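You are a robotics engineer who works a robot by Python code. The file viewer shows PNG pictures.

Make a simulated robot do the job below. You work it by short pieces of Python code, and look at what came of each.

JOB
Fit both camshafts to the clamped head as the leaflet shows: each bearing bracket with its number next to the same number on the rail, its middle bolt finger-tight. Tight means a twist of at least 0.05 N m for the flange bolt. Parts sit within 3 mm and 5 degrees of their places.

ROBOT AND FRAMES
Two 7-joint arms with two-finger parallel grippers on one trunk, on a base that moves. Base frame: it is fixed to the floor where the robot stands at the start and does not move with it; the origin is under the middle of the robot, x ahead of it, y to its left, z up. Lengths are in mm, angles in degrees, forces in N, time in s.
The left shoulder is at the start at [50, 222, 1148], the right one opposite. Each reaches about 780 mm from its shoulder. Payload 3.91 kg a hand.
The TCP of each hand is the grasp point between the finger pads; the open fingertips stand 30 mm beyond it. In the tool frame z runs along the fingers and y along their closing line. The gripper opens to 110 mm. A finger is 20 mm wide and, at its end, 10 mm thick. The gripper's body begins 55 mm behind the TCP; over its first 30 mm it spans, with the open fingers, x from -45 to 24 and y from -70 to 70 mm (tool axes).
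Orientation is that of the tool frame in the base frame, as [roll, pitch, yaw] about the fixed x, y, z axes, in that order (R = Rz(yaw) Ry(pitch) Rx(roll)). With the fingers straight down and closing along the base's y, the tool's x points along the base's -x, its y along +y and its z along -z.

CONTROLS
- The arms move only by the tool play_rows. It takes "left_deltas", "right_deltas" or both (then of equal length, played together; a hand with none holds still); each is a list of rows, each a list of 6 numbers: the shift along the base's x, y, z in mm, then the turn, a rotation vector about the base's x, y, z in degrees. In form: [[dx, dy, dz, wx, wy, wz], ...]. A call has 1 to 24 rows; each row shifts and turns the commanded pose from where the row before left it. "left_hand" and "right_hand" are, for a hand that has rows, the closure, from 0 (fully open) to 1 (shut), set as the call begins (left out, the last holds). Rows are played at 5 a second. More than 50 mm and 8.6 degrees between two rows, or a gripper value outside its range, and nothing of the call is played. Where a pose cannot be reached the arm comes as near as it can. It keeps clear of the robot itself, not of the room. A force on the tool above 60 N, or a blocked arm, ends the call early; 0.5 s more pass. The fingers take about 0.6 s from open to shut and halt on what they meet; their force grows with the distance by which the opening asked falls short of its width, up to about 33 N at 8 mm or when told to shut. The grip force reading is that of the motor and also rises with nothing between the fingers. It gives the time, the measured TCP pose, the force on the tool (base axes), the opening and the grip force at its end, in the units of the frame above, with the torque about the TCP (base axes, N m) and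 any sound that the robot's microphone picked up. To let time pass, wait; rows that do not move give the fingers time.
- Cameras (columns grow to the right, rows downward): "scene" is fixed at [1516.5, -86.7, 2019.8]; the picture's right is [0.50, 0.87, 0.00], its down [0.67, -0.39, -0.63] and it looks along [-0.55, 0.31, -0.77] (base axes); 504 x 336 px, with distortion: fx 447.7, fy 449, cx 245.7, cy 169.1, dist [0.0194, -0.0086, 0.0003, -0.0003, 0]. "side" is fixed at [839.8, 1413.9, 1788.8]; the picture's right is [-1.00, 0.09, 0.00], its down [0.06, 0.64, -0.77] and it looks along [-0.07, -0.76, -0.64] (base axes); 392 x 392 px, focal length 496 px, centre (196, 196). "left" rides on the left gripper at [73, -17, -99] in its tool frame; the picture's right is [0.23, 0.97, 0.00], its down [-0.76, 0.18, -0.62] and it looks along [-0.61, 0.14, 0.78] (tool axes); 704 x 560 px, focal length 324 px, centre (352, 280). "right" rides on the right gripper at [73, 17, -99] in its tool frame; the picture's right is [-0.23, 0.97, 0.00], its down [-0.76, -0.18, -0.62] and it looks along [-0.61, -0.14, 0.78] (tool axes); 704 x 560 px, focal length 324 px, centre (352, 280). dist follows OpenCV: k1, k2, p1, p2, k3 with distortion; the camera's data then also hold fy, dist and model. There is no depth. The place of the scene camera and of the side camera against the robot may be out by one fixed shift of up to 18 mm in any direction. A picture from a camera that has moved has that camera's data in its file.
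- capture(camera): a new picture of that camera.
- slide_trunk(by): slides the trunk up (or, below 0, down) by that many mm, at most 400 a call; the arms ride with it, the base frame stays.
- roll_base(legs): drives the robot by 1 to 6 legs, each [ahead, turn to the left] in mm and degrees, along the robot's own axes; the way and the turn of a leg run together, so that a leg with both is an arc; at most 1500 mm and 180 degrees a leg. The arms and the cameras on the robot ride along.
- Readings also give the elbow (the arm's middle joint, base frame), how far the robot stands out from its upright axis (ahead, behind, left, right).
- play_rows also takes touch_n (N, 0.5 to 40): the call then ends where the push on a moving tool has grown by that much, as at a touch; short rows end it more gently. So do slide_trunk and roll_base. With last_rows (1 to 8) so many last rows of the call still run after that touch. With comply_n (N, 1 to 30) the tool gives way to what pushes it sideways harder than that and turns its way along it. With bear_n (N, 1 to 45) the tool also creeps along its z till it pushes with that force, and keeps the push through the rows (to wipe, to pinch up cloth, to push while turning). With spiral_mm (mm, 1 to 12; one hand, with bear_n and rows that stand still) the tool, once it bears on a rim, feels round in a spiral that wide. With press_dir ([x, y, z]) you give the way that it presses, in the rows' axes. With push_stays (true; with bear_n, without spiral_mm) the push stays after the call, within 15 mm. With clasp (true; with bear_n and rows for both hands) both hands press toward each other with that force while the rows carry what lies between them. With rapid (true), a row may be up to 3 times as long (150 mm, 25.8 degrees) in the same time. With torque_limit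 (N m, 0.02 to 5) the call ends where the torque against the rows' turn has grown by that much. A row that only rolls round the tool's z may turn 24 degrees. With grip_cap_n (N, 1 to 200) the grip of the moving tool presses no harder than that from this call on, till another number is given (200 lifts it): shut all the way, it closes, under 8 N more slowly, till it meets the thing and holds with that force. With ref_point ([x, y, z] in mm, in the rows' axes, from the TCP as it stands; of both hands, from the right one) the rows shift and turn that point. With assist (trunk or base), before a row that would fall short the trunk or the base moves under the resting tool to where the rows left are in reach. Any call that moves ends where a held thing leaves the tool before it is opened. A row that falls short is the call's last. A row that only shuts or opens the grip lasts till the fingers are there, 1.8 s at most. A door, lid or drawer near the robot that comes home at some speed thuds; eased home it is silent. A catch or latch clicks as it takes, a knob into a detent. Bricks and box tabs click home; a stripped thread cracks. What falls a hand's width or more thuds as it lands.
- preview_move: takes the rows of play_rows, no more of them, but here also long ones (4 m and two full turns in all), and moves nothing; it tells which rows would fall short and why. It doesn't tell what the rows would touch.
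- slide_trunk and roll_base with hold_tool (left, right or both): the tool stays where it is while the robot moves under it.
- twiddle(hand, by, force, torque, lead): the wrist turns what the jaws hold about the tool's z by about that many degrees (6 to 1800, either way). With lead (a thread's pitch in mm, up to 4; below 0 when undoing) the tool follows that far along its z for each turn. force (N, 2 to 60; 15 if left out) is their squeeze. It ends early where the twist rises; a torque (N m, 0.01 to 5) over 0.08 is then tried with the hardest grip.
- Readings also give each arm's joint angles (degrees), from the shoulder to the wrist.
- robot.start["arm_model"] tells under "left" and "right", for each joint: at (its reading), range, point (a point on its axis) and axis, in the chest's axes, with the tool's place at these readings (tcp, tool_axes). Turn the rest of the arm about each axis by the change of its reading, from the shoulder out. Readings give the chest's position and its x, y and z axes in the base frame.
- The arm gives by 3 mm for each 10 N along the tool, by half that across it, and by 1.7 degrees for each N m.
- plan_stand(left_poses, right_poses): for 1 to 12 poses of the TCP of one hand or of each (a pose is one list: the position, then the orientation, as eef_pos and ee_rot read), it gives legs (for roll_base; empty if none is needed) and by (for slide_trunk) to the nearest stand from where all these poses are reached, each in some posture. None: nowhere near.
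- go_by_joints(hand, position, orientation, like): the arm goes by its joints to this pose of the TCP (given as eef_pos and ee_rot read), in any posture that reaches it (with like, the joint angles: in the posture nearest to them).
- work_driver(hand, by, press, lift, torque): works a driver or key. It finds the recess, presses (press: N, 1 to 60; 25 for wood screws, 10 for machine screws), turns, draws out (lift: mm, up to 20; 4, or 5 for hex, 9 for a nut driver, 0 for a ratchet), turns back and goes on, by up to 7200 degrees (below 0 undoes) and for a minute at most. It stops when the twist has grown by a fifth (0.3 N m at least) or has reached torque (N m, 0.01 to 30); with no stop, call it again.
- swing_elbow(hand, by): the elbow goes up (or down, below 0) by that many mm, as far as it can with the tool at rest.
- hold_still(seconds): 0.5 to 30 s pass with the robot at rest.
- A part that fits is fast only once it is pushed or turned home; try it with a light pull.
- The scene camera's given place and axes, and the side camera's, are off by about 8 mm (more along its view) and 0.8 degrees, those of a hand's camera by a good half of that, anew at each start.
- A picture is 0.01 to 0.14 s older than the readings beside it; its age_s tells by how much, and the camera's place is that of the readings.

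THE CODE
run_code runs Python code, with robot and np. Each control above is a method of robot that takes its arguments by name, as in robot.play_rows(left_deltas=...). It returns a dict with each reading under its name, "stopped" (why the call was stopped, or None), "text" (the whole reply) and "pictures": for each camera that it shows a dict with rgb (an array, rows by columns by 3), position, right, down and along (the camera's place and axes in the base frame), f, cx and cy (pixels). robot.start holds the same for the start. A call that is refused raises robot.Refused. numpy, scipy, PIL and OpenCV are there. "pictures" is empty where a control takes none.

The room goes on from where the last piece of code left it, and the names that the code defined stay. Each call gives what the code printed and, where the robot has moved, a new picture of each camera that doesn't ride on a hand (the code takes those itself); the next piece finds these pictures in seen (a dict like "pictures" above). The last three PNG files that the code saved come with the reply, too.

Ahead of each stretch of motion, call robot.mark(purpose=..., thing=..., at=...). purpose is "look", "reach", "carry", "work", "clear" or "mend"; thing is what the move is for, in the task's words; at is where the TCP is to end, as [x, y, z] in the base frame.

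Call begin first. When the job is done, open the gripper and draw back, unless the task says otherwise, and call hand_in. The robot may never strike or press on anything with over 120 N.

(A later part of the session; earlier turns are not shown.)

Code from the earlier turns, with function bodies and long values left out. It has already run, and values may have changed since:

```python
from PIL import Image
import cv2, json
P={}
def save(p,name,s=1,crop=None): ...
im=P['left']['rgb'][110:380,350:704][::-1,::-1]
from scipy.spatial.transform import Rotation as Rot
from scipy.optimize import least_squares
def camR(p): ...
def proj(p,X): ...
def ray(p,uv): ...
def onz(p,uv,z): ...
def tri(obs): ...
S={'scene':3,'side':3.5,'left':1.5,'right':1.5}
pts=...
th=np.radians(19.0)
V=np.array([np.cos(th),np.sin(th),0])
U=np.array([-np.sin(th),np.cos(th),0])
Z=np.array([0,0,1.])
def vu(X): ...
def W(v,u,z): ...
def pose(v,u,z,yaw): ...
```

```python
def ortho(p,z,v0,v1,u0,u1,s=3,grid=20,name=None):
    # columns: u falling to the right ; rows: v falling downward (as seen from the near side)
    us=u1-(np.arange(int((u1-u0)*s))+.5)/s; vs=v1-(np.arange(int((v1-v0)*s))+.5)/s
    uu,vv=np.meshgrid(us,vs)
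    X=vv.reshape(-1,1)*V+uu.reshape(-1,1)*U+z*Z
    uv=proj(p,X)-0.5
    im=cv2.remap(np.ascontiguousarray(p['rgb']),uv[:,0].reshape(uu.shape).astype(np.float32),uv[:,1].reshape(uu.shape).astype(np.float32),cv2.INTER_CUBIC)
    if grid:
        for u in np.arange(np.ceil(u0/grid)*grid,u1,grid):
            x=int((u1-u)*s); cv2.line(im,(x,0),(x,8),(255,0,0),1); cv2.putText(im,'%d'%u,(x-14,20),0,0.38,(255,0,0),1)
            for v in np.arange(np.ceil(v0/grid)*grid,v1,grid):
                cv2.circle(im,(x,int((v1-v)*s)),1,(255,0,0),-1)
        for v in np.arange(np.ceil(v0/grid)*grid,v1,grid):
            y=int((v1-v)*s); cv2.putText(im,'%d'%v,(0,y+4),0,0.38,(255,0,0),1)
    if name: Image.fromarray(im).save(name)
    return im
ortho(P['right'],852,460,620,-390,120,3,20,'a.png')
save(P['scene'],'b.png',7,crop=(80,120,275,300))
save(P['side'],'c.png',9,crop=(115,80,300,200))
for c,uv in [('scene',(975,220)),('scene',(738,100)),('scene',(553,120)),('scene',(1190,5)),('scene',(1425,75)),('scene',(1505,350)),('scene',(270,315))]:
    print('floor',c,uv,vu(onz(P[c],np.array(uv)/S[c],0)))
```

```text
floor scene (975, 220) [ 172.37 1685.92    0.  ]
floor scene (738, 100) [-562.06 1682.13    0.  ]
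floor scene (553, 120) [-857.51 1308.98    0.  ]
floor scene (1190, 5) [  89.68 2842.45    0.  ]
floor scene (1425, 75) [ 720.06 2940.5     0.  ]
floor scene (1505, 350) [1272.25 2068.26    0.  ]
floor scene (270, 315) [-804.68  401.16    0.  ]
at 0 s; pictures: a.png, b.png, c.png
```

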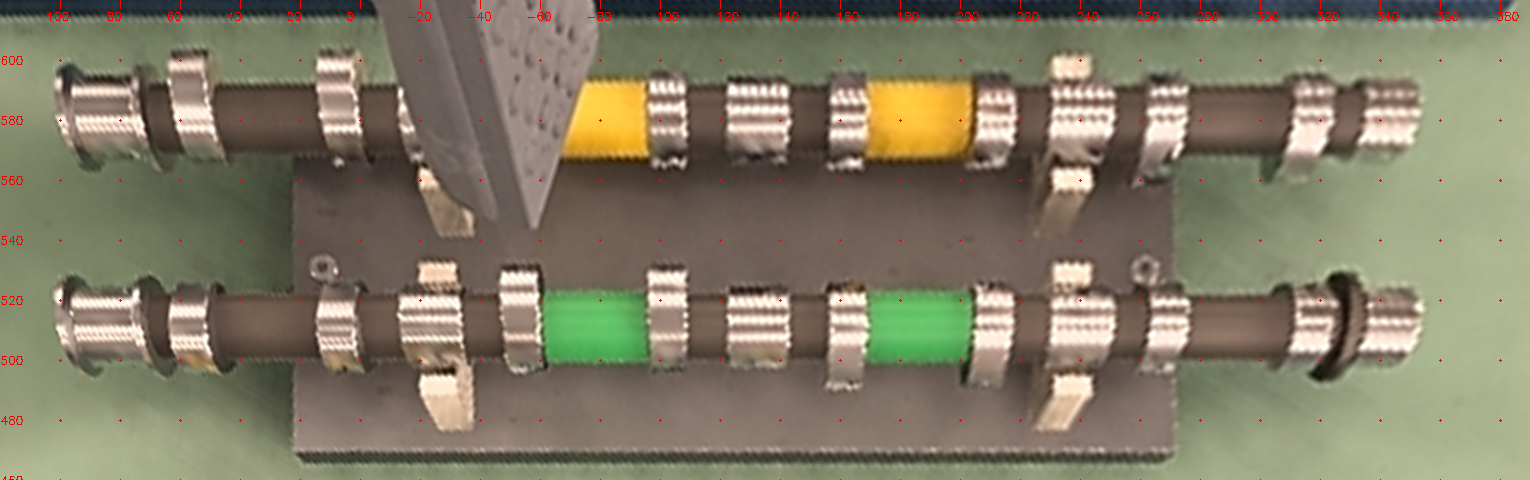

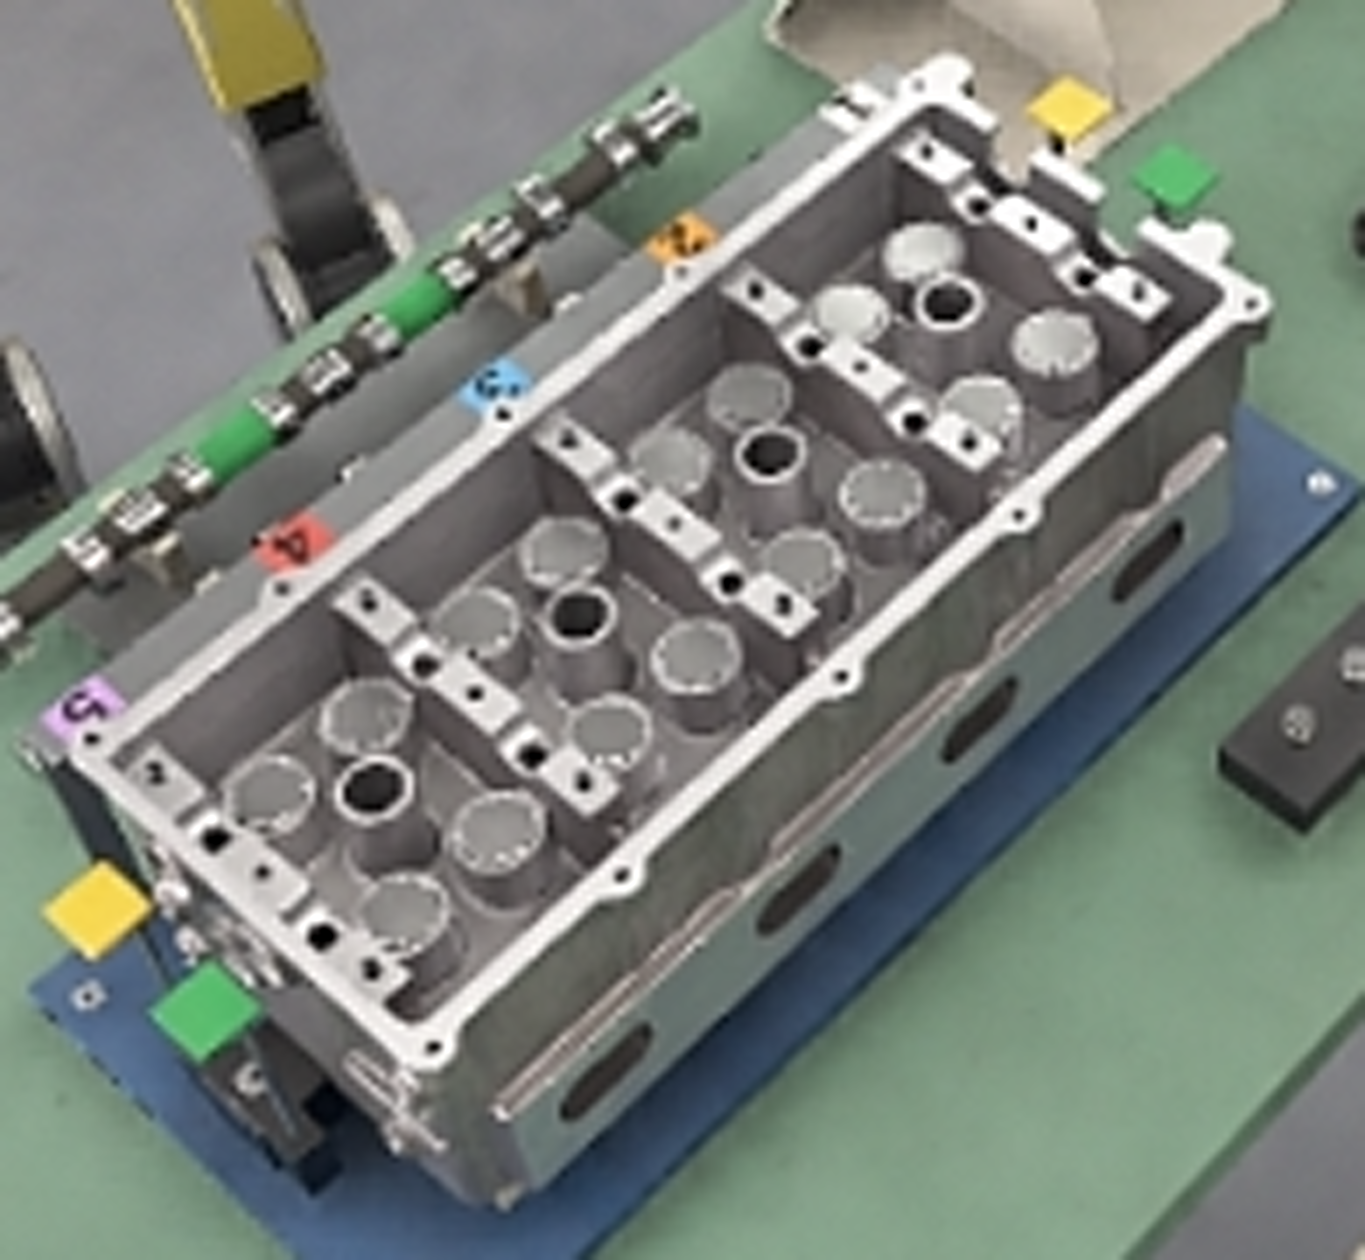

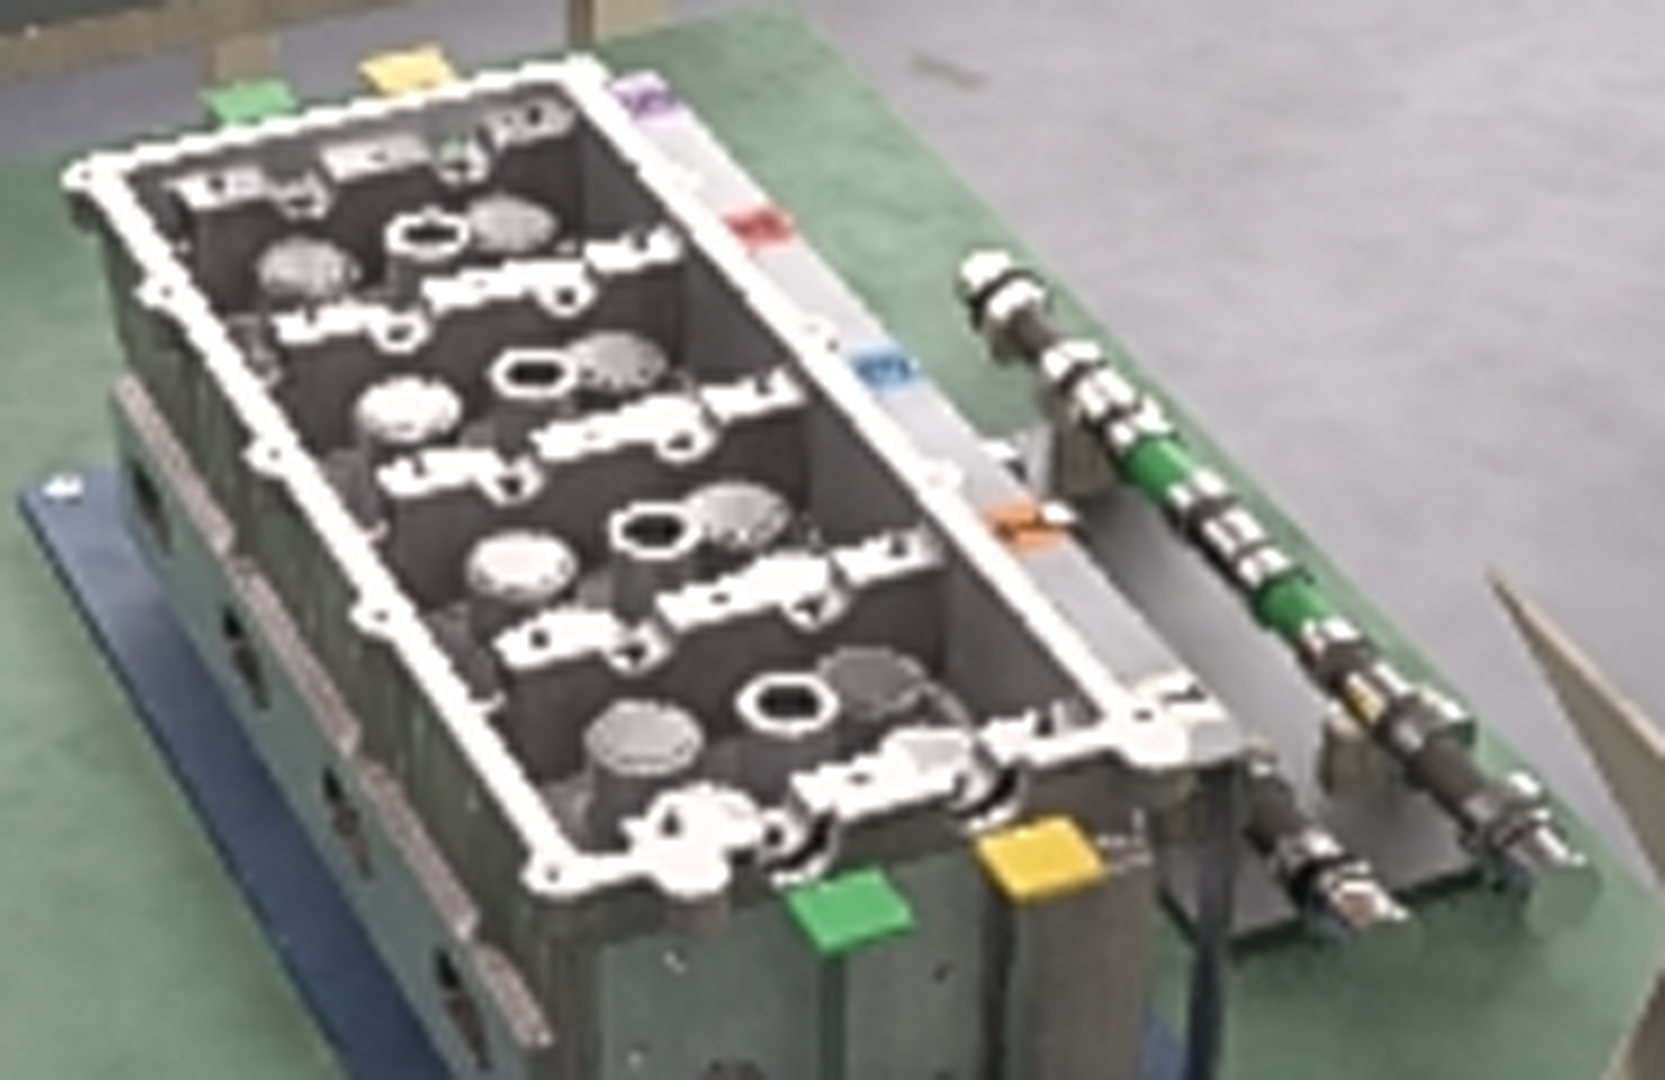

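```python
AM=robot.start['arm_model']
def fk(h,q,all=False):
    m=AM[h]; R=np.eye(3); t=np.zeros(3); ps=[]
    for i in range(7):
        a=np.array(m['axis'][i]); a=a/np.linalg.norm(a); p=np.array(m['point'][i])
        ps.append(R@p+t)
        Ri=Rot.from_rotvec(a*np.radians(q[i]-m['at'][i])).as_matrix()
        t=R@(p-Ri@p)+t; R=R@Ri
    T=R@np.array(m['tcp'])+t; Rt=R@np.array(m['tool_axes']).T
    return (T,Rt,ps) if all else (T,Rt)
def ik(h,T,Rt,q0,wm=0.02):
    rg=np.array(AM[h]['range']); mid=rg.mean(1); half=(rg[:,1]-rg[:,0])/2
    def f(q):
        t,R=fk(h,q)
        return np.r_[t-T,np.degrees(Rot.from_matrix(R@Rt.T).as_rotvec())*3,wm*20*((q-mid)/half)**5]
    r=least_squares(f,np.clip(q0,rg[:,0]+1,rg[:,1]-1),bounds=(rg[:,0],rg[:,1]),max_nfev=60)
    return r.x,np.linalg.norm(r.fun[:6]),np.min(half-abs(r.x-mid))
def Rtool(xdir_deg,tiltvec=None):
    # fingers down, tool x at this heading from the bench's V axis
    a=th+np.radians(xdir_deg); x=np.array([np.cos(a),np.sin(a),0]); z=-Z; R=np.stack([x,np.cross(z,x),z],1)
    if tiltvec is not None: R=Rot.from_rotvec(np.radians(tiltvec)).as_matrix()@R
    return R
def rpy(R): return list(Rot.from_matrix(R).as_euler('xyz',degrees=True))
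def Rof(e): return Rot.from_euler('xyz',e,degrees=True).as_matrix()
def ikw(h,stand,X,R,q0):
    v,u,hd,z=stand; Rc=Rot.from_euler('z',th+np.radians(hd)).as_matrix()
    return ik(h,Rc.T@(X-W(v,u,z)),Rc.T@R,q0)
for sv in (190,220,250):
  for sz in (1148,1200):
    print('stand',sv,sz)
    for h,u,xd in (('left',29,90),('right',-293,-90)):
        q=np.array(AM[h]['at'])
        for v,z in ((510,1050),(510,872),(580,872),(798,1060),(798,985)):
            q,e,m=ikw(h,(sv,-133,0,sz),W(v,u,z),Rtool(xd),q); print(h,v,z,q.round(0),round(e,1),round(m,1))
# gripper body overlay
ims=[]
for c,h,crop in (('scene','right',(0,0,110,100)),('side','left',(310,20,392,120))):
    s=8; im=cv2.resize(np.ascontiguousarray(P[c]['rgb'][crop[1]:crop[3],crop[0]:crop[2]]),None,fx=s,fy=s,interpolation=cv2.INTER_CUBIC)
    T=np.array(robot.start[h+'_eef_pos']);R=Rof(robot.start[h+'_ee_rot'])
    for z in(-55,-85):
        uv=(proj(P[c],[T+R@np.array([x,y,z]) for x,y in((-45,-70),(24,-70),(24,70),(-45,70))])-crop[:2])*s
        cv2.polylines(im,[uv.astype(np.int32)],True,(255,0,0),1)
    for y in(-55,55):
        uv=(proj(P[c],[T+R@np.array([x,y,30]) for x in(-10,10)])-crop[:2])*s
        cv2.polylines(im,[uv.astype(np.int32)],True,(0,255,0),1)
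    ims.append(im)
Image.fromarray(np.hstack(ims)).save('a.png')
```

```text
stand 190 1148
left 510 1050 [-43. 135.  59. 128. 118. -76. -19.] 0.0 12.2
left 510 872 [-65. 144.  42. 129.  86. -52.  -5.] 0.0 1.1
left 580 872 [-66. 147.  43. 114.  97. -51. -20.] 3.1 0.0
left 798 1060 [-66. 147.  68.  74. 110. -73. -53.] 61.1 0.0
left 798 985 [-66. 147.  56.  79. 113. -60. -53.] 67.2 0.0
right 510 1050 [  82.   41.  -60.  131.  -79.  115. -172.] 31.1 0.0
right 510 872 [ 122.   26. -147.  132.  -99.   42. -172.] 14.0 0.0
right 580 872 [ 120.   23. -147.  122. -100.   41. -172.] 36.3 0.0
right 798 1060 [ 134.   17. -147.   98.  -95.   37. -172.] 135.8 0.0
right 798 985 [ 124.   16. -147.   95.  -99.   35. -172.] 120.4 0.0
stand 190 1200
left 510 1050 [-48. 136.  53. 131. 110. -68. -16.] 0.0 10.5
left 510 872 [-66. 147.  31. 127.  79. -39.  -2.] 19.3 0.0
left 580 872 [-66. 147.  33. 115.  92. -38. -19.] 30.6 0.0
left 798 1060 [-66. 147.  60.  77. 112. -64. -53.] 64.1 0.0
left 798 985 [-66. 147.  49.  83. 114. -50. -52.] 78.5 0.0
right 510 1050 [  73.   41.  -62.  134.  -90.  115. -172.] 35.3 0.0
right 510 872 [ 111.   26. -147.  126. -105.   42. -172.] 6.5 0.0
right 580 872 [ 111.   23. -147.  116. -105.   40. -172.] 29.0 0.0
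right 798 1060 [ 127.   16. -147.   96.  -98.   36. -172.] 124.8 0.0
right 798 985 [ 117.   16. -147.   92. -103.   34. -172.] 111.6 0.0
stand 220 1148
left 510 1050 [-41. 133.  59. 134. 119. -75. -15.] 0.0 9.6
left 510 872 [-65. 144.  41. 135.  81. -52.   2.] 0.0 1.5
left 580 872 [-66. 146.  43. 120.  92. -52. -13.] 0.0 0.0
left 798 1060 [-66. 147.  70.  76. 110. -78. -51.] 44.2 0.0
left 798 985 [-66. 147.  57.  81. 112. -64. -50.] 50.1 0.0
right 510 1050 [  81.   43.  -57.  136.  -76.  115. -172.] 17.0 0.0
right 510 872 [ 122.   28. -147.  136.  -99.   43. -172.] 4.1 0.0
right 580 872 [ 121.   24. -147.  126.  -99.   42. -172.] 26.8 0.0
right 798 1060 [ 137.   18. -147.  104.  -93.   38. -172.] 128.3 0.0
right 798 985 [ 127.   17. -147.  101.  -98.   37. -172.] 112.0 0.0
stand 220 1200
left 510 1050 [-46. 135.  53. 137. 109. -67. -11.] 0.0 6.7
left 510 872 [-66. 147.  30. 132.  72. -39.   6.] 18.2 0.0
left 580 872 [-66. 147.  32. 120.  87. -38. -12.] 24.4 0.0
left 798 1060 [-66. 147.  61.  80. 112. -68. -50.] 47.0 0.0
left 798 985 [-66. 147.  49.  85. 113. -53. -49.] 61.3 0.0
right 510 1050 [  71.   42.  -59.  139.  -88.  115. -172.] 22.0 0.0
right 510 872 [ 106.   33. -142.  130. -109.   49. -172.] 0.0 0.0
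right 580 872 [ 111.   24. -147.  120. -105.   41. -172.] 19.4 0.0
right 798 1060 [ 130.   17. -147.  102.  -96.   37. -172.] 116.7 0.0
right 798 985 [ 120.   17. -147.   97. -101.   35. -172.] 102.7 0.0
stand 250 1148
left 510 1050 [-38. 132.  61. 140. 121. -74. -11.] 0.0 3.8
left 510 872 [-65. 143.  40. 141.  76. -53.  10.] 0.0 1.2
left 580 872 [-65. 144.  42. 127.  88. -52.  -7.] 0.0 0.8
left 798 1060 [-66. 147.  71.  79. 110. -82. -48.] 28.0 0.0
left 798 985 [-66. 147.  59.  84. 112. -67. -47.] 33.8 0.0
right 510 1050 [  78.   44.  -53.  140.  -72.  115. -172.] 2.6 0.0
right 510 872 [ 109.   41. -133.  141. -105.   60. -172.] 0.0 0.0
right 580 872 [ 122.   26. -147.  130.  -99.   42. -172.] 17.2 0.0
right 798 1060 [ 140.   18. -147.  109.  -91.   39. -172.] 121.0 0.0
right 798 985 [ 129.   18. -147.  106.  -96.   38. -172.] 103.8 0.0
stand 250 1200
left 510 1050 [-44. 134.  54. 143. 109. -67.  -7.] 0.0 0.6
left 510 872 [-66. 147.  28. 137.  65. -40.  14.] 19.3 0.0
left 580 872 [-66. 147.  32. 125.  81. -39.  -4.] 20.2 0.0
left 798 1060 [-66. 147.  62.  83. 111. -72. -47.] 30.8 0.0
left 798 985 [-66. 147.  50.  88. 112. -56. -46.] 45.0 0.0
right 510 1050 [  67.   44.  -56.  144.  -85.  115. -172.] 8.7 0.0
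right 510 872 [  96.   41. -132.  135. -116.   61. -170.] 0.0 1.7
right 580 872 [ 111.   26. -147.  124. -105.   41. -172.] 9.7 0.0
right 798 1060 [ 133.   18. -147.  107.  -95.   39. -172.] 108.7 0.0
right 798 985 [ 122.   18. -147.  103. -100.   37. -172.] 93.9 0.0
at 0 s; pictures: a.png
```

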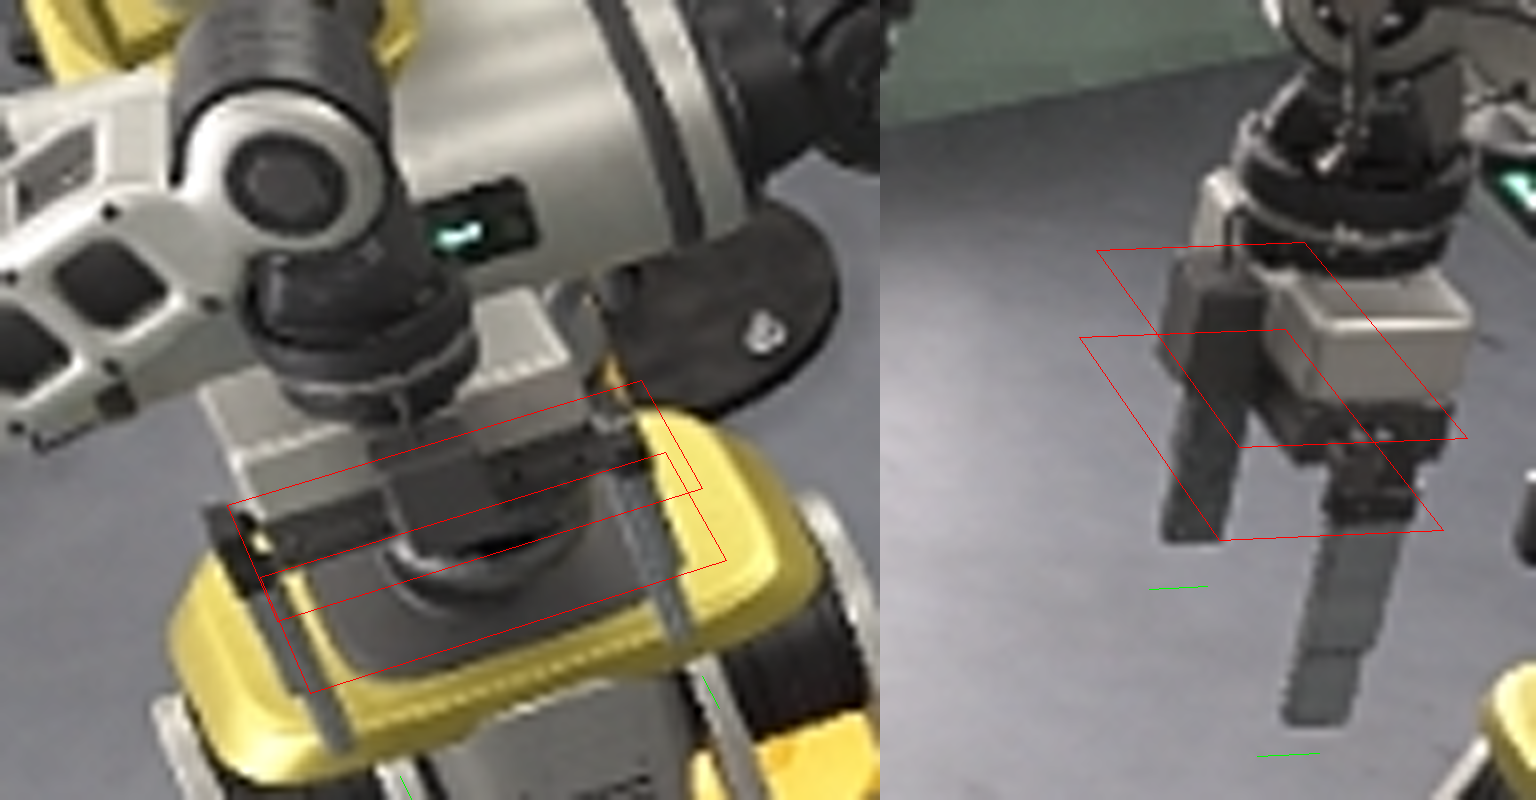

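```python
for sv in (220,240):
  for sz in (1148,):
    print('stand',sv,sz)
    for h,u,xd,q in (('left',29,90,[60,60,-60,110,100,-80,0]),('right',-293,90,AM['right']['at'])):
        q=np.array(q,float)
        for v,z in ((510,1050),(510,872),(580,872),(798,1060),(798,985)):
            q,e,m=ikw(h,(sv,-133,0,sz),W(v,u,z),Rtool(xd),q); print(h,v,z,q.round(0),round(e,1),round(m,1),fk(h,q,True)[2][3].round(0))
def pz(v,u,z,xd): return list(W(v,u,z))+rpy(Rtool(xd))
L=[(510,872),(580,872),(798,1060),(798,985)]
r=robot.plan_stand(left_poses=[pz(v,29,z,90) for v,z in L],right_poses=[pz(v,-293,z,90) for v,z in L]); print(r['text'])
# heights in the head
c0=np.array([80,120]);c1=np.array([115,80])
for k,a,b in (('m1',(1031,223),(860,778)),('m2',(861,367),(719,598)),('m3',(674,524),(592,435)),('m4',(474,693),(481,288)),('m5',(262,872),(381,156)),('f1',(1138,291),(672,825)),('f2',(969,442),(539,639)),('rim',(1250,303),(552,874)),('rim',(1018,515),(378,615)),('rim',(433,1047),(85,176)),('rim',(919,85),(1143,715)),('tube1',(950,305),(787,703)),('tube4',(369,790),(430,233))):
    X,e=tri([(P['scene'],c0+np.array(a)/7),(P['side'],c1+np.array(b)/9)]); print(k,vu(X),e)
```

```text
stand 220 1148
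left 510 1050 [ 121.   52. -101.  134.  113.  -87.  -10.] 0.0 9.6 [224. 443. 100.]
left 510 872 [  80.   52. -101.  135.   73.  -81.   -5.] 0.0 9.1 [247. 443. -37.]
left 580 872 [ 82.  48. -99. 120.  78. -80. -16.] 0.0 23.9 [263. 428. -32.]
left 798 1060 [105.  20. -99.  53. 104. -95. -57.] 0.0 19.8 [328. 303.  71.]
left 798 985 [  99.   21. -102.   58.  101.  -87.  -55.] 0.0 28.0 [332. 312.  38.]
right 510 1050 [ 123.   51. -103.  134.  -66.   86.  -10.] 0.0 9.7 [ 223. -441.  106.]
right 510 872 [  83.   51. -104.  135. -107.   80.   -4.] 0.0 9.3 [ 251. -440.  -29.]
right 580 872 [  83.   47. -100.  120. -102.   79.  -16.] 0.0 24.0 [ 265. -427.  -29.]
right 798 1060 [ 107.   19. -103.   53.  -73.   94.  -57.] 0.0 21.3 [ 327. -301.   78.]
right 798 985 [  99.   21. -104.   58.  -77.   86.  -55.] 0.0 28.9 [ 332. -310.   42.]
stand 240 1148
left 510 1050 [115.  53. -93. 138. 113. -90.  -5.] 0.0 5.7 [227. 447.  83.]
left 510 872 [  80.   52. -101.  139.   71.  -82.   -2.] 0.0 5.2 [244. 446. -40.]
left 580 872 [ 82.  49. -99. 124.  77. -80. -13.] 0.0 19.5 [258. 434. -33.]
left 798 1060 [ 107.   24. -100.   62.  105.  -94.  -52.] 0.0 21.0 [320. 323.  77.]
left 798 985 [ 100.   25. -102.   66.  101.  -86.  -50.] 0.0 28.8 [324. 331.  42.]
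right 510 1050 [ 124.   52. -101.  138.  -65.   85.   -7.] 0.0 5.8 [ 219. -444.  107.]
right 510 872 [  82.   51. -104.  139. -109.   81.   -1.] 0.0 5.3 [ 248. -443.  -33.]
right 580 872 [  83.   48. -100.  124. -103.   80.  -12.] 0.0 19.6 [ 260. -432.  -30.]
right 798 1060 [ 110.   23. -107.   62.  -69.   91.  -53.] 0.0 24.4 [ 317. -319.   92.]
right 798 985 [ 101.   25. -104.   66.  -77.   85.  -50.] 0.0 29.7 [ 325. -329.   46.]
legs: [[0.0, -31.0], [437.3, 0.0], [0.0, 61.0]]
by: 0.0
m1 [767.01  75.97 979.14] [array([1.4, 1.6]), array([ 1.8, -1.5])]
m2 [767.07 -30.95 978.66] [array([1.4, 1.6]), array([ 1.7, -1.4])]
m3 [ 766.51 -139.14  977.72] [array([1.4, 1.6]), array([ 1.6, -1.3])]
m4 [ 765.52 -246.15  976.7 ] [array([1.3, 1.5]), array([ 1.3, -1.1])]
m5 [ 764.99 -350.74  976.36] [array([1.2, 1.3]), array([ 1.1, -0.9])]
f1 [829.57  76.74 980.85] [array([1.5, 1.6]), array([ 2. , -1.5])]
f2 [829.76 -30.5  980.25] [array([1.4, 1.6]), array([ 1.7, -1.3])]
rim [876.07  96.8  991.1 ] [array([1.6, 1.7]), array([ 2.1, -1.6])]
rim [876.17 -49.71 990.39] [array([1.6, 1.6]), array([ 1.8, -1.3])]
rim [ 875.81 -358.2   989.2 ] [array([1.4, 1.5]), array([ 1.3, -1. ])]
rim [680.58  95.73 991.12] [array([1.4, 1.7]), array([ 1.9, -1.7])]
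tube1 [767.56  22.59 972.08] [array([1.3, 1.5]), array([ 1.7, -1.3])]
tube4 [ 764.74 -299.92  970.63] [array([1.3, 1.5]), array([ 1.2, -1. ])]
at 0 s; pictures: scene, side
```

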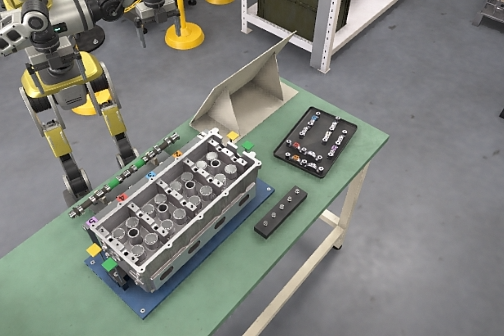

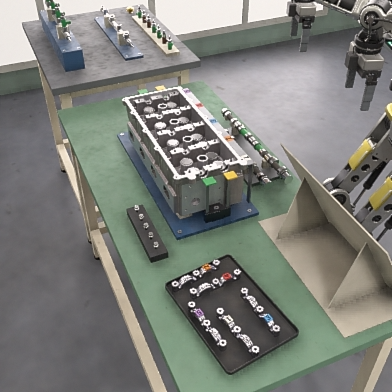

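```python
LOG=[]; PICS=[]
last=robot.start
def cap(c,tag=''):
    r=robot.capture(camera=c); p=r['pictures'][c]; p['cam']=c; p['tag']=tag
    p['rd']={k:v for k,v in r.items() if k not in('pictures',)}; p['last']={k:v for k,v in last.items() if k not in('pictures','arm_model')}
    PICS.append(p); p['id']=len(PICS)-1; return p
for c in ('left','right'): cap(c,'start')
def show(r,hs=('left','right')):
    global last
    last=r; LOG.append({k:v for k,v in r.items() if k!='pictures'})
    print('t',r['t'],'stopped',r['stopped'],'base',r.get('robot x, y, heading'),'chest',r.get('chest position'))
    for h in hs:
        R=Rof(r[h+'_ee_rot'])
        print(' ',h,vu(r[h+'_eef_pos']),'xd %.1f'%np.degrees(np.arctan2(R[:,0]@U,R[:,0]@V)),'tilt',np.degrees(vu(R[:,2])[:2]),'F',vu(r[h+'_contact_force']),'T',vu(r[h+'_ft_torque']),'open',r[h+'_opening'],'gf',r[h+'_gripper_force'],'\n     q',r[h+'_joint angles'],'elbow',vu(r[h+'_elbow']))
    known=set(robot.start.keys())
    for l in r['text'].split('\n'):
        if l.split(':')[0] not in known: print('   >>',l)
robot.mark(purpose='reach',thing='green camshaft',at=list(W(510,29,872)))
r=robot.roll_base(legs=[[0,-11.6]]); show(r)
print(r['pictures'].keys())
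p=cap('left','turn1'); p2=cap('right','turn1'); print(p['rd'].keys())
save(p['rgb'][::-1,::-1][160:520],'a.png',2.4)
```

```text
t 1.2 stopped None base [-1.5, 3.3, -11.2] chest [-0.3, -0.8, 1149.4]
  left [ 434.54   95.11 1170.4 ] xd 149.7 tilt [-0.09  0.05] F [-0.32  0.    0.5 ] T [-0.    0.02  0.  ] open 109.9 gf 0.1 
     q [-6.6, 126.0, 30.9, 112.7, 131.4, -93.7, 36.3] elbow [ 307.4   350.31 1329.1 ]
  right [ 330.7 -230.1 1182.7] xd 149.6 tilt [0. 0.] F [0.29 0.53 0.9 ] T [-0.03 -0.03  0.03] open 109.9 gf 0.0 
     q [108.5, 15.0, -70.8, 85.3, -72.5, 114.4, -102.9] elbow [ 138.28 -409.   1248.2 ]
dict_keys([])
dict_keys(['stopped', 'text', 'taken'])
at 1 s; pictures: scene, side, a.png
```

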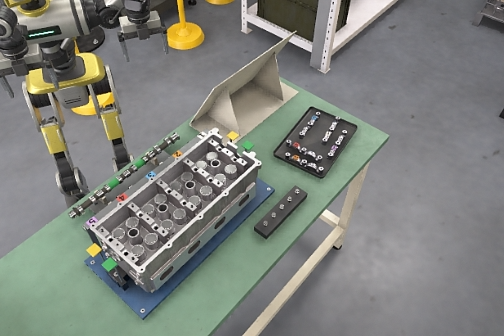

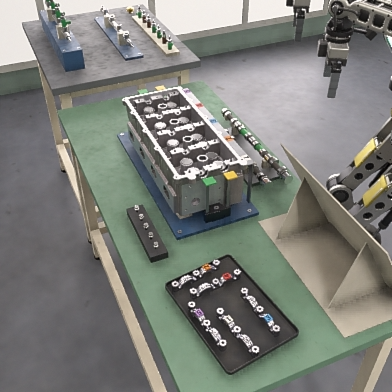

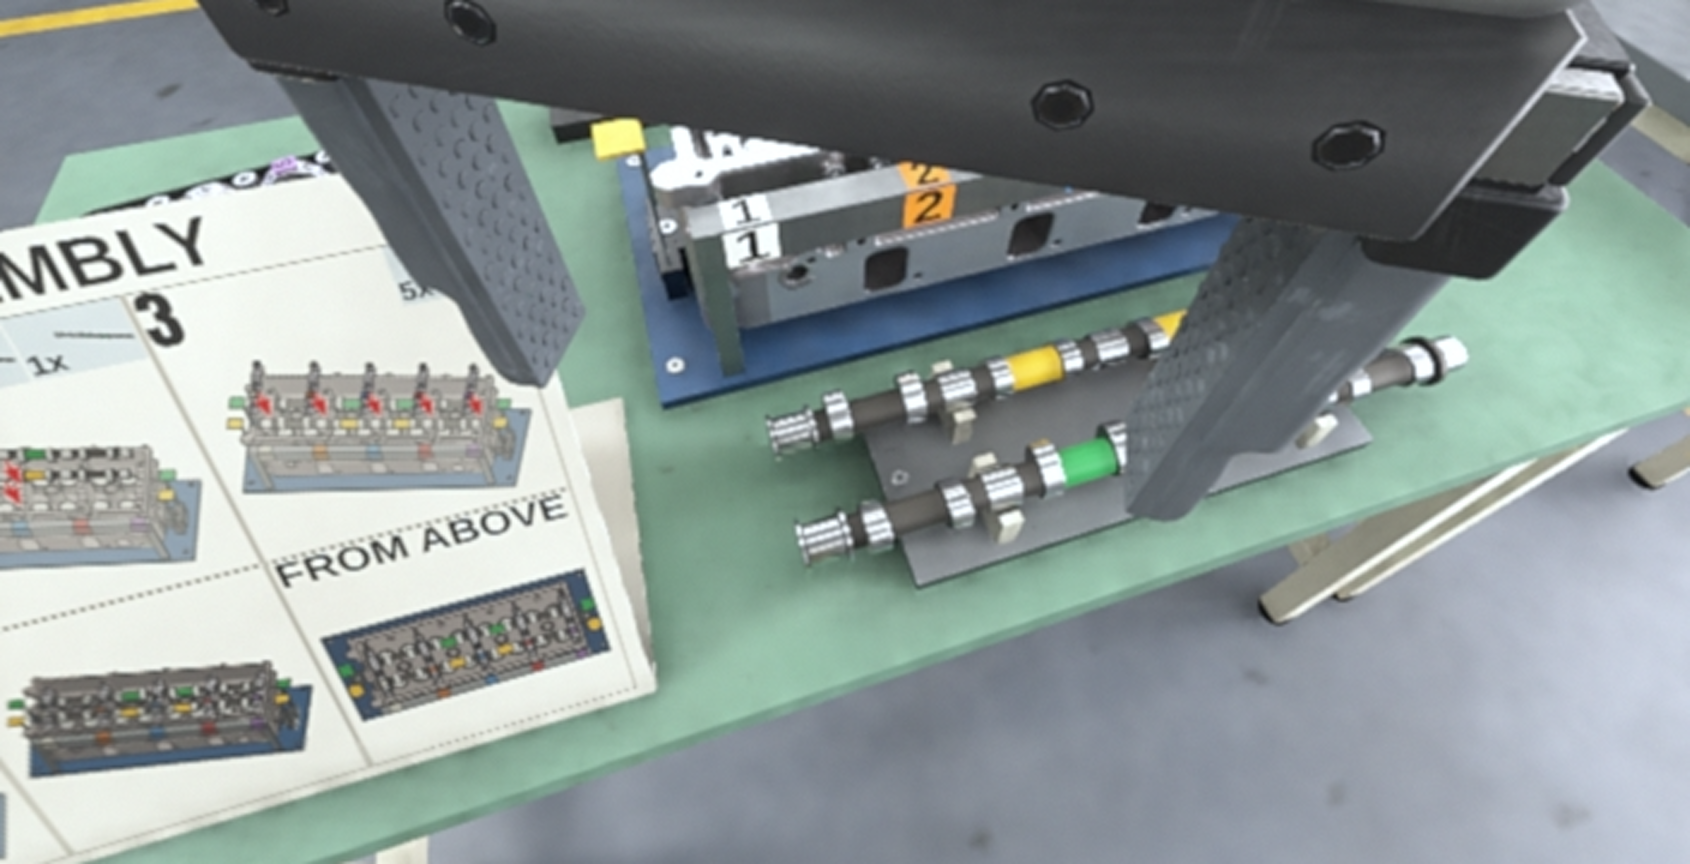

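```python
q0=np.array(last['left_joint angles'])
hd=-11.4-19
Rc=Rot.from_euler('z',-11.4,degrees=True).as_matrix()
Xt=Rc@np.array([295,175,1130.]); Rt=Rtool(hd+90)
for g in ([121,52,-101,134,113,-87,-10],[80,55,-60,134,110,-105,-10]):
    q1,e,m=ikw('left',(0,0,hd,1148),Xt,Rt,np.array(g,float)); print(q1,e,m)
for s in np.linspace(0,1,7):
    T,R,ps=fk('left',q0+(q1-q0)*s,True); print(vu(Rc@T+[0,0,1148]),R[:,2],vu(Rc@ps[3]+[0,0,1148]))
print(PICS[-1]['rd'])
```

```text
[ 134.69   51.7  -100.88  125.69  126.43  -94.4   -17.25] 0.00032024186361909727 18.30795612753053
[ 134.27   51.75 -100.4   125.69  126.31  -94.63  -17.09] 0.004794856542778008 18.30786472876457
[ 434.34   92.37 1169.8 ] [-0.  0. -1.] [ 307.19  349.55 1328.08]
[ 436.87  144.67 1159.64] [ 0.08 -0.19 -0.98] [ 278.62  408.83 1270.65]
[ 429.88  142.71 1134.72] [ 0.1  -0.39 -0.91] [ 286.55  428.93 1201.6 ]
[ 414.6    98.82 1121.05] [ 0.05 -0.52 -0.85] [ 325.64  411.31 1155.24]
[ 386.79   44.44 1122.98] [-0.05 -0.5  -0.87] [ 374.35  369.   1155.1 ]
[ 355.8     7.69 1127.54] [-0.08 -0.31 -0.95] [ 404.46  320.86 1204.24]
[ 343.      1.66 1130.  ] [ 0. -0. -1.] [ 393.11  283.79 1284.98]
{'stopped': None, 'text': 'taken', 'taken': ''}
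at 1 s; pictures: none, as the robot has not moved
```

```python
r=robot.go_by_joints(hand='left',position=list(Xt),orientation=rpy(Rt),like=[130,52,-98,126,123,-94,-17]); show(r)
cap('left','reconf')
if not r['stopped']:
    r=robot.roll_base(legs=[[262,0],[0,30.4]]); show(r)
pl=cap('left','stand1'); pr=cap('right','stand1')
save(pl,'left.png',2); save(pr,'right.png',2)
```

```text
t 6.2 stopped None base [-1.5, 3.3, -11.2] chest [0.7, -0.0, 1148.4]
  left [ 342.54    1.46 1130.4 ] xd 59.8 tilt [-0.17  0.1 ] F [-0.09  0.03  0.9 ] T [-0.03 -0.02  0.  ] open 109.9 gf 0.0 
     q [132.4, 51.8, -98.6, 125.6, 125.8, -95.5, -16.4] elbow [ 397.77  281.96 1281.  ]
  right [ 330.35 -230.51 1181.5 ] xd 149.6 tilt [0. 0.] F [ 0.41 -0.35 -0.9 ] T [-0.01  0.03  0.01] open 109.9 gf 0.0 
     q [108.9, 15.2, -71.4, 85.4, -72.2, 113.9, -103.0] elbow [ 138.19 -408.34 1248.9 ]
t 9.8 stopped None base [261.3, -49.3, 19.0] chest [258.9, -51.3, 1148.3]
  left [ 522.91   42.15 1130.7 ] xd 90.2 tilt [-0.1 -0. ] F [ 0.11 -1.2   0.1 ] T [0.01 0.02 0.02] open 109.9 gf 0.0 
     q [132.4, 51.9, -98.5, 125.6, 125.8, -95.4, -16.3] elbow [ 423.83  310.96 1282.8 ]
  right [ 628.21 -163.75 1182.6 ] xd -179.8 tilt [0.1 0. ] F [1.4  0.37 0.3 ] T [ 0.02 -0.01  0.02] open 109.9 gf 0.0 
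     q [108.9, 15.1, -71.4, 85.4, -72.1, 113.9, -102.9] elbow [ 550.04 -414.14 1251.1 ]
at 10 s; pictures: scene, side, left.png, right.png
```

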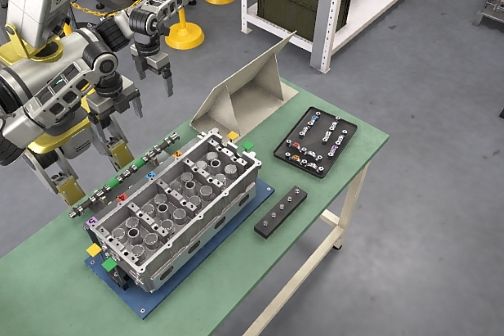

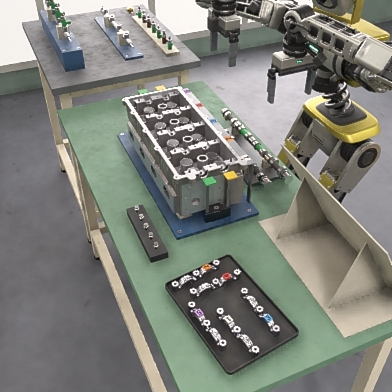

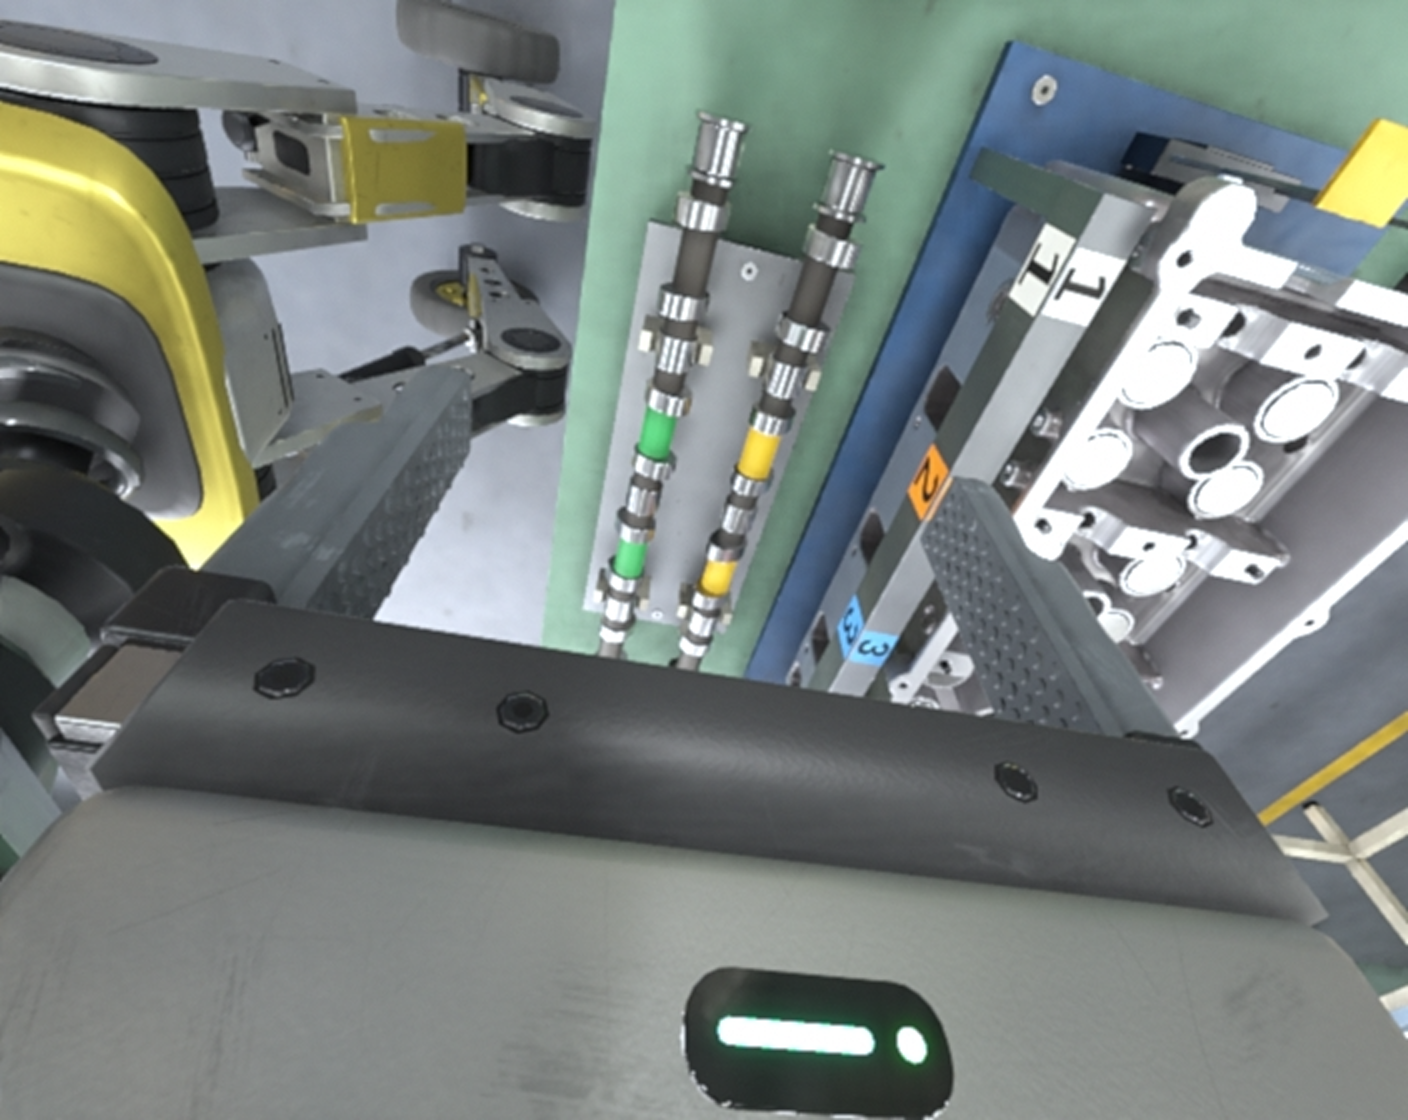

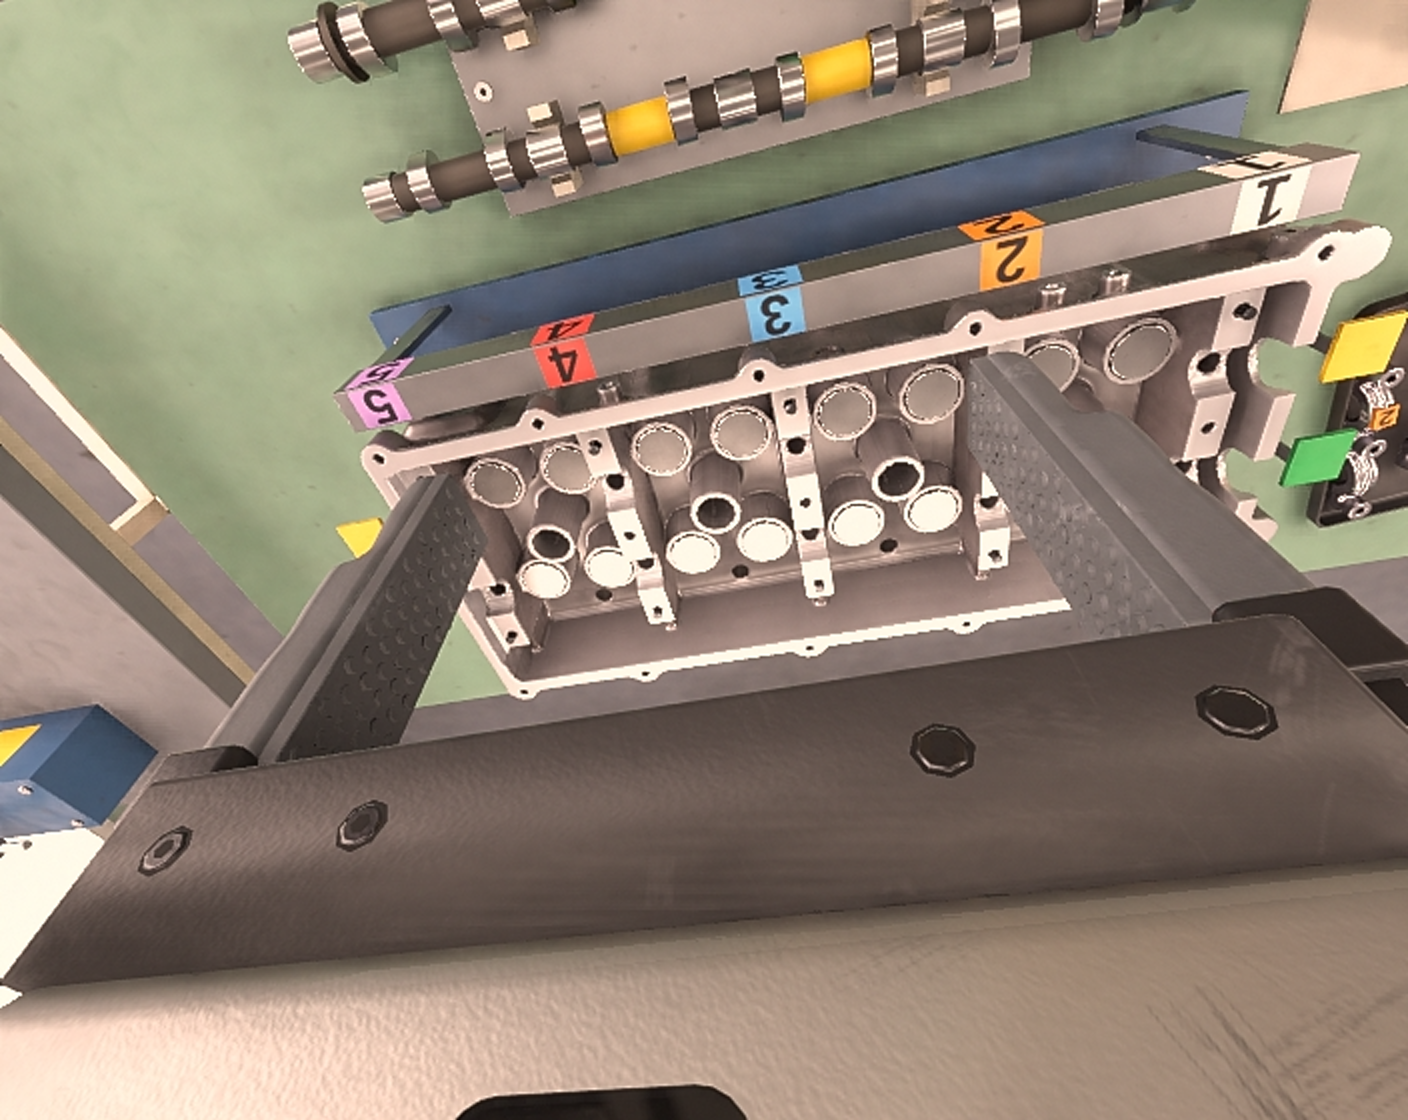

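```python
C={}
def sync(h,r=None):
    r=r or last; C[h]=[np.array(r[h+'_eef_pos'],float),Rof(r[h+'_ee_rot'])]
sync('left');sync('right')
def poly(Ps,rad):
    Ps=[np.array(p,float) for p in Ps]; out=[Ps[0]]
    for i in range(1,len(Ps)-1):
        a,b,c=Ps[i-1],Ps[i],Ps[i+1]; la,lc=np.linalg.norm(b-a),np.linalg.norm(c-b)
        if la<1e-6 or lc<1e-6: continue
        ra=min(rad,la*(0.5 if i>1 else 0.9)); rc=min(rad,lc*(0.5 if i<len(Ps)-2 else 0.9))
        p0=b+(a-b)/la*ra; p2=b+(c-b)/lc*rc
        for t in np.linspace(0,1,12): out.append((1-t)**2*p0+2*t*(1-t)*b+t*t*p2)
    out.append(Ps[-1]); out=np.array(out); d=np.r_[0,np.cumsum(np.linalg.norm(np.diff(out,axis=0),axis=1))]
    return out,d
def prof(n):
    w=np.minimum(1,np.minimum(np.arange(1,n+1)/2.5,np.arange(n,0,-1)/3.0)); return np.r_[0,np.cumsum(w)/w.sum()]
def plan(goals,step=42,rad=40,rw=(0,1),nmin=2,rstep=8.2):
    # goals: hand -> (waypoints in bench coordinates, final R or None, [turn as rotation vector in degrees])
    for n in range(nmin,80):
        s=prof(n); rows={}; ok=True
        for h,g in goals.items():
            pts_,d=poly([C[h][0]]+[W(*w) for w in g[0]],rad)
            X=np.stack([np.interp(s*d[-1],d,pts_[:,k]) for k in range(3)],1)
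            R0=C[h][1]; R1=g[1] if g[1] is not None else R0
            f=np.clip((s-rw[0])/(rw[1]-rw[0]),0,1)
            big=np.radians(g[2])*Z if len(g)>2 else np.zeros(3)
            rest=Rot.from_matrix(R1@(Rot.from_rotvec(big).as_matrix()@R0).T).as_rotvec()
            Rs=[Rot.from_rotvec(rest*k)*Rot.from_rotvec(big*k) for k in f]
            w=np.array([np.degrees((Rs[i+1]*Rs[i].inv()).as_rotvec()) for i in range(n)])
            dx=np.diff(X,axis=0)
            if np.linalg.norm(dx,axis=1).max()>step or np.linalg.norm(w,axis=1).max()>rstep: ok=False;break
            rows[h]=np.hstack([dx,w])
        if ok: return rows
def play(rows,hands={},quiet=False,**kw):
    n=len(next(iter(rows.values())))
    for i in range(0,n,24):
        a={h+'_deltas':rows[h][i:i+24].tolist() for h in rows}
        if i==0:
            for h,o in hands.items(): a[h+'_hand']=float(np.clip(1-o/110,0,1))
        r=robot.play_rows(**a,**kw)
        for h in rows:
            for row in rows[h][i:i+24]:
                C[h][0]=C[h][0]+row[:3]; C[h][1]=Rot.from_rotvec(np.radians(row[3:])).as_matrix()@C[h][1]
        if r['stopped']: break
    show(r,list(rows))
    for h in rows: print('  cmd',h,vu(C[h][0]),'meas-cmd',vu(r[h+'_eef_pos']-C[h][0]))
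    if r['stopped']:
        for h in rows: sync(h)
    return r
def prev(rows):
    r=robot.preview_move(**{h+'_deltas':rows[h][:24].tolist() for h in rows}); print(len(next(iter(rows.values()))),'rows:',r['text']); return r
rows=plan({'left':([(511,29,990)],Rtool(90)),'right':([(520,-280,1080),(511,-293,990)],Rtool(90))})
prev(rows)
```

```text
13 rows: every row is in reach
at 10 s; pictures: scene, side
```

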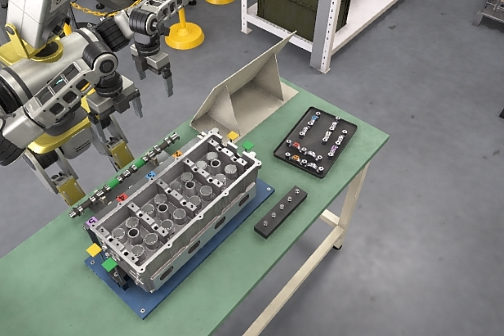

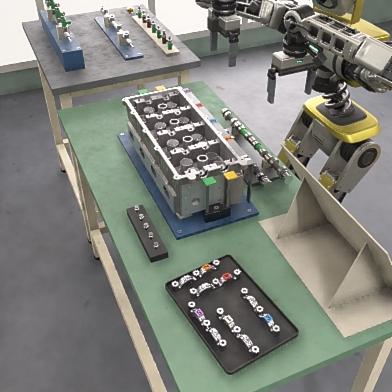

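```python
r=play(rows,{'left':46,'right':46})
pl=cap('left','pre_g'); pr=cap('right','pre_g')
save(pl,'left.png',2); save(pr,'right.png',2)
print([(p['id'],p['cam'],p['tag']) for p in PICS])
```

```text
t 12.7 stopped None base [261.3, -49.2, 19.0] chest [258.4, -51.6, 1148.2]
  left [509.94  28.43 988.2 ] xd 90.3 tilt [-0.1 -0. ] F [ 0.44  0.06 -0.3 ] T [0.01 0.02 0.01] open 46.4 gf 0.0 
     q [117.6, 50.5, -111.0, 138.8, 102.3, -77.7, -6.0] elbow [ 458.75  308.56 1237.2 ]
  right [ 511.86 -293.11  989.3 ] xd 89.8 tilt [-0.3  0.2] F [-0.12  0.25  1.1 ] T [-0.02 -0.   -0.03] open 46.2 gf 0.1 
     q [107.8, 52.3, -100.8, 138.8, -80.1, 84.0, -4.7] elbow [ 467.27 -578.65 1207.4 ]
   >> left joints allow a turn about the tool's z of: [160.0, -180.0]
   >> right joints allow a turn about the tool's z of: [180.0, -160.0]
  cmd left [511.  29. 990.] meas-cmd [-1.06 -0.57 -1.8 ]
  cmd right [ 511. -293.  990.] meas-cmd [ 0.86 -0.11 -0.7 ]
[(0, 'left', 'start'), (1, 'right', 'start'), (2, 'left', 'turn1'), (3, 'right', 'turn1'), (4, 'left', 'reconf'), (5, 'left', 'stand1'), (6, 'right', 'stand1'), (7, 'left', 'pre_g'), (8, 'right', 'pre_g')]
at 13 s; pictures: scene, side, left.png, right.png
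```

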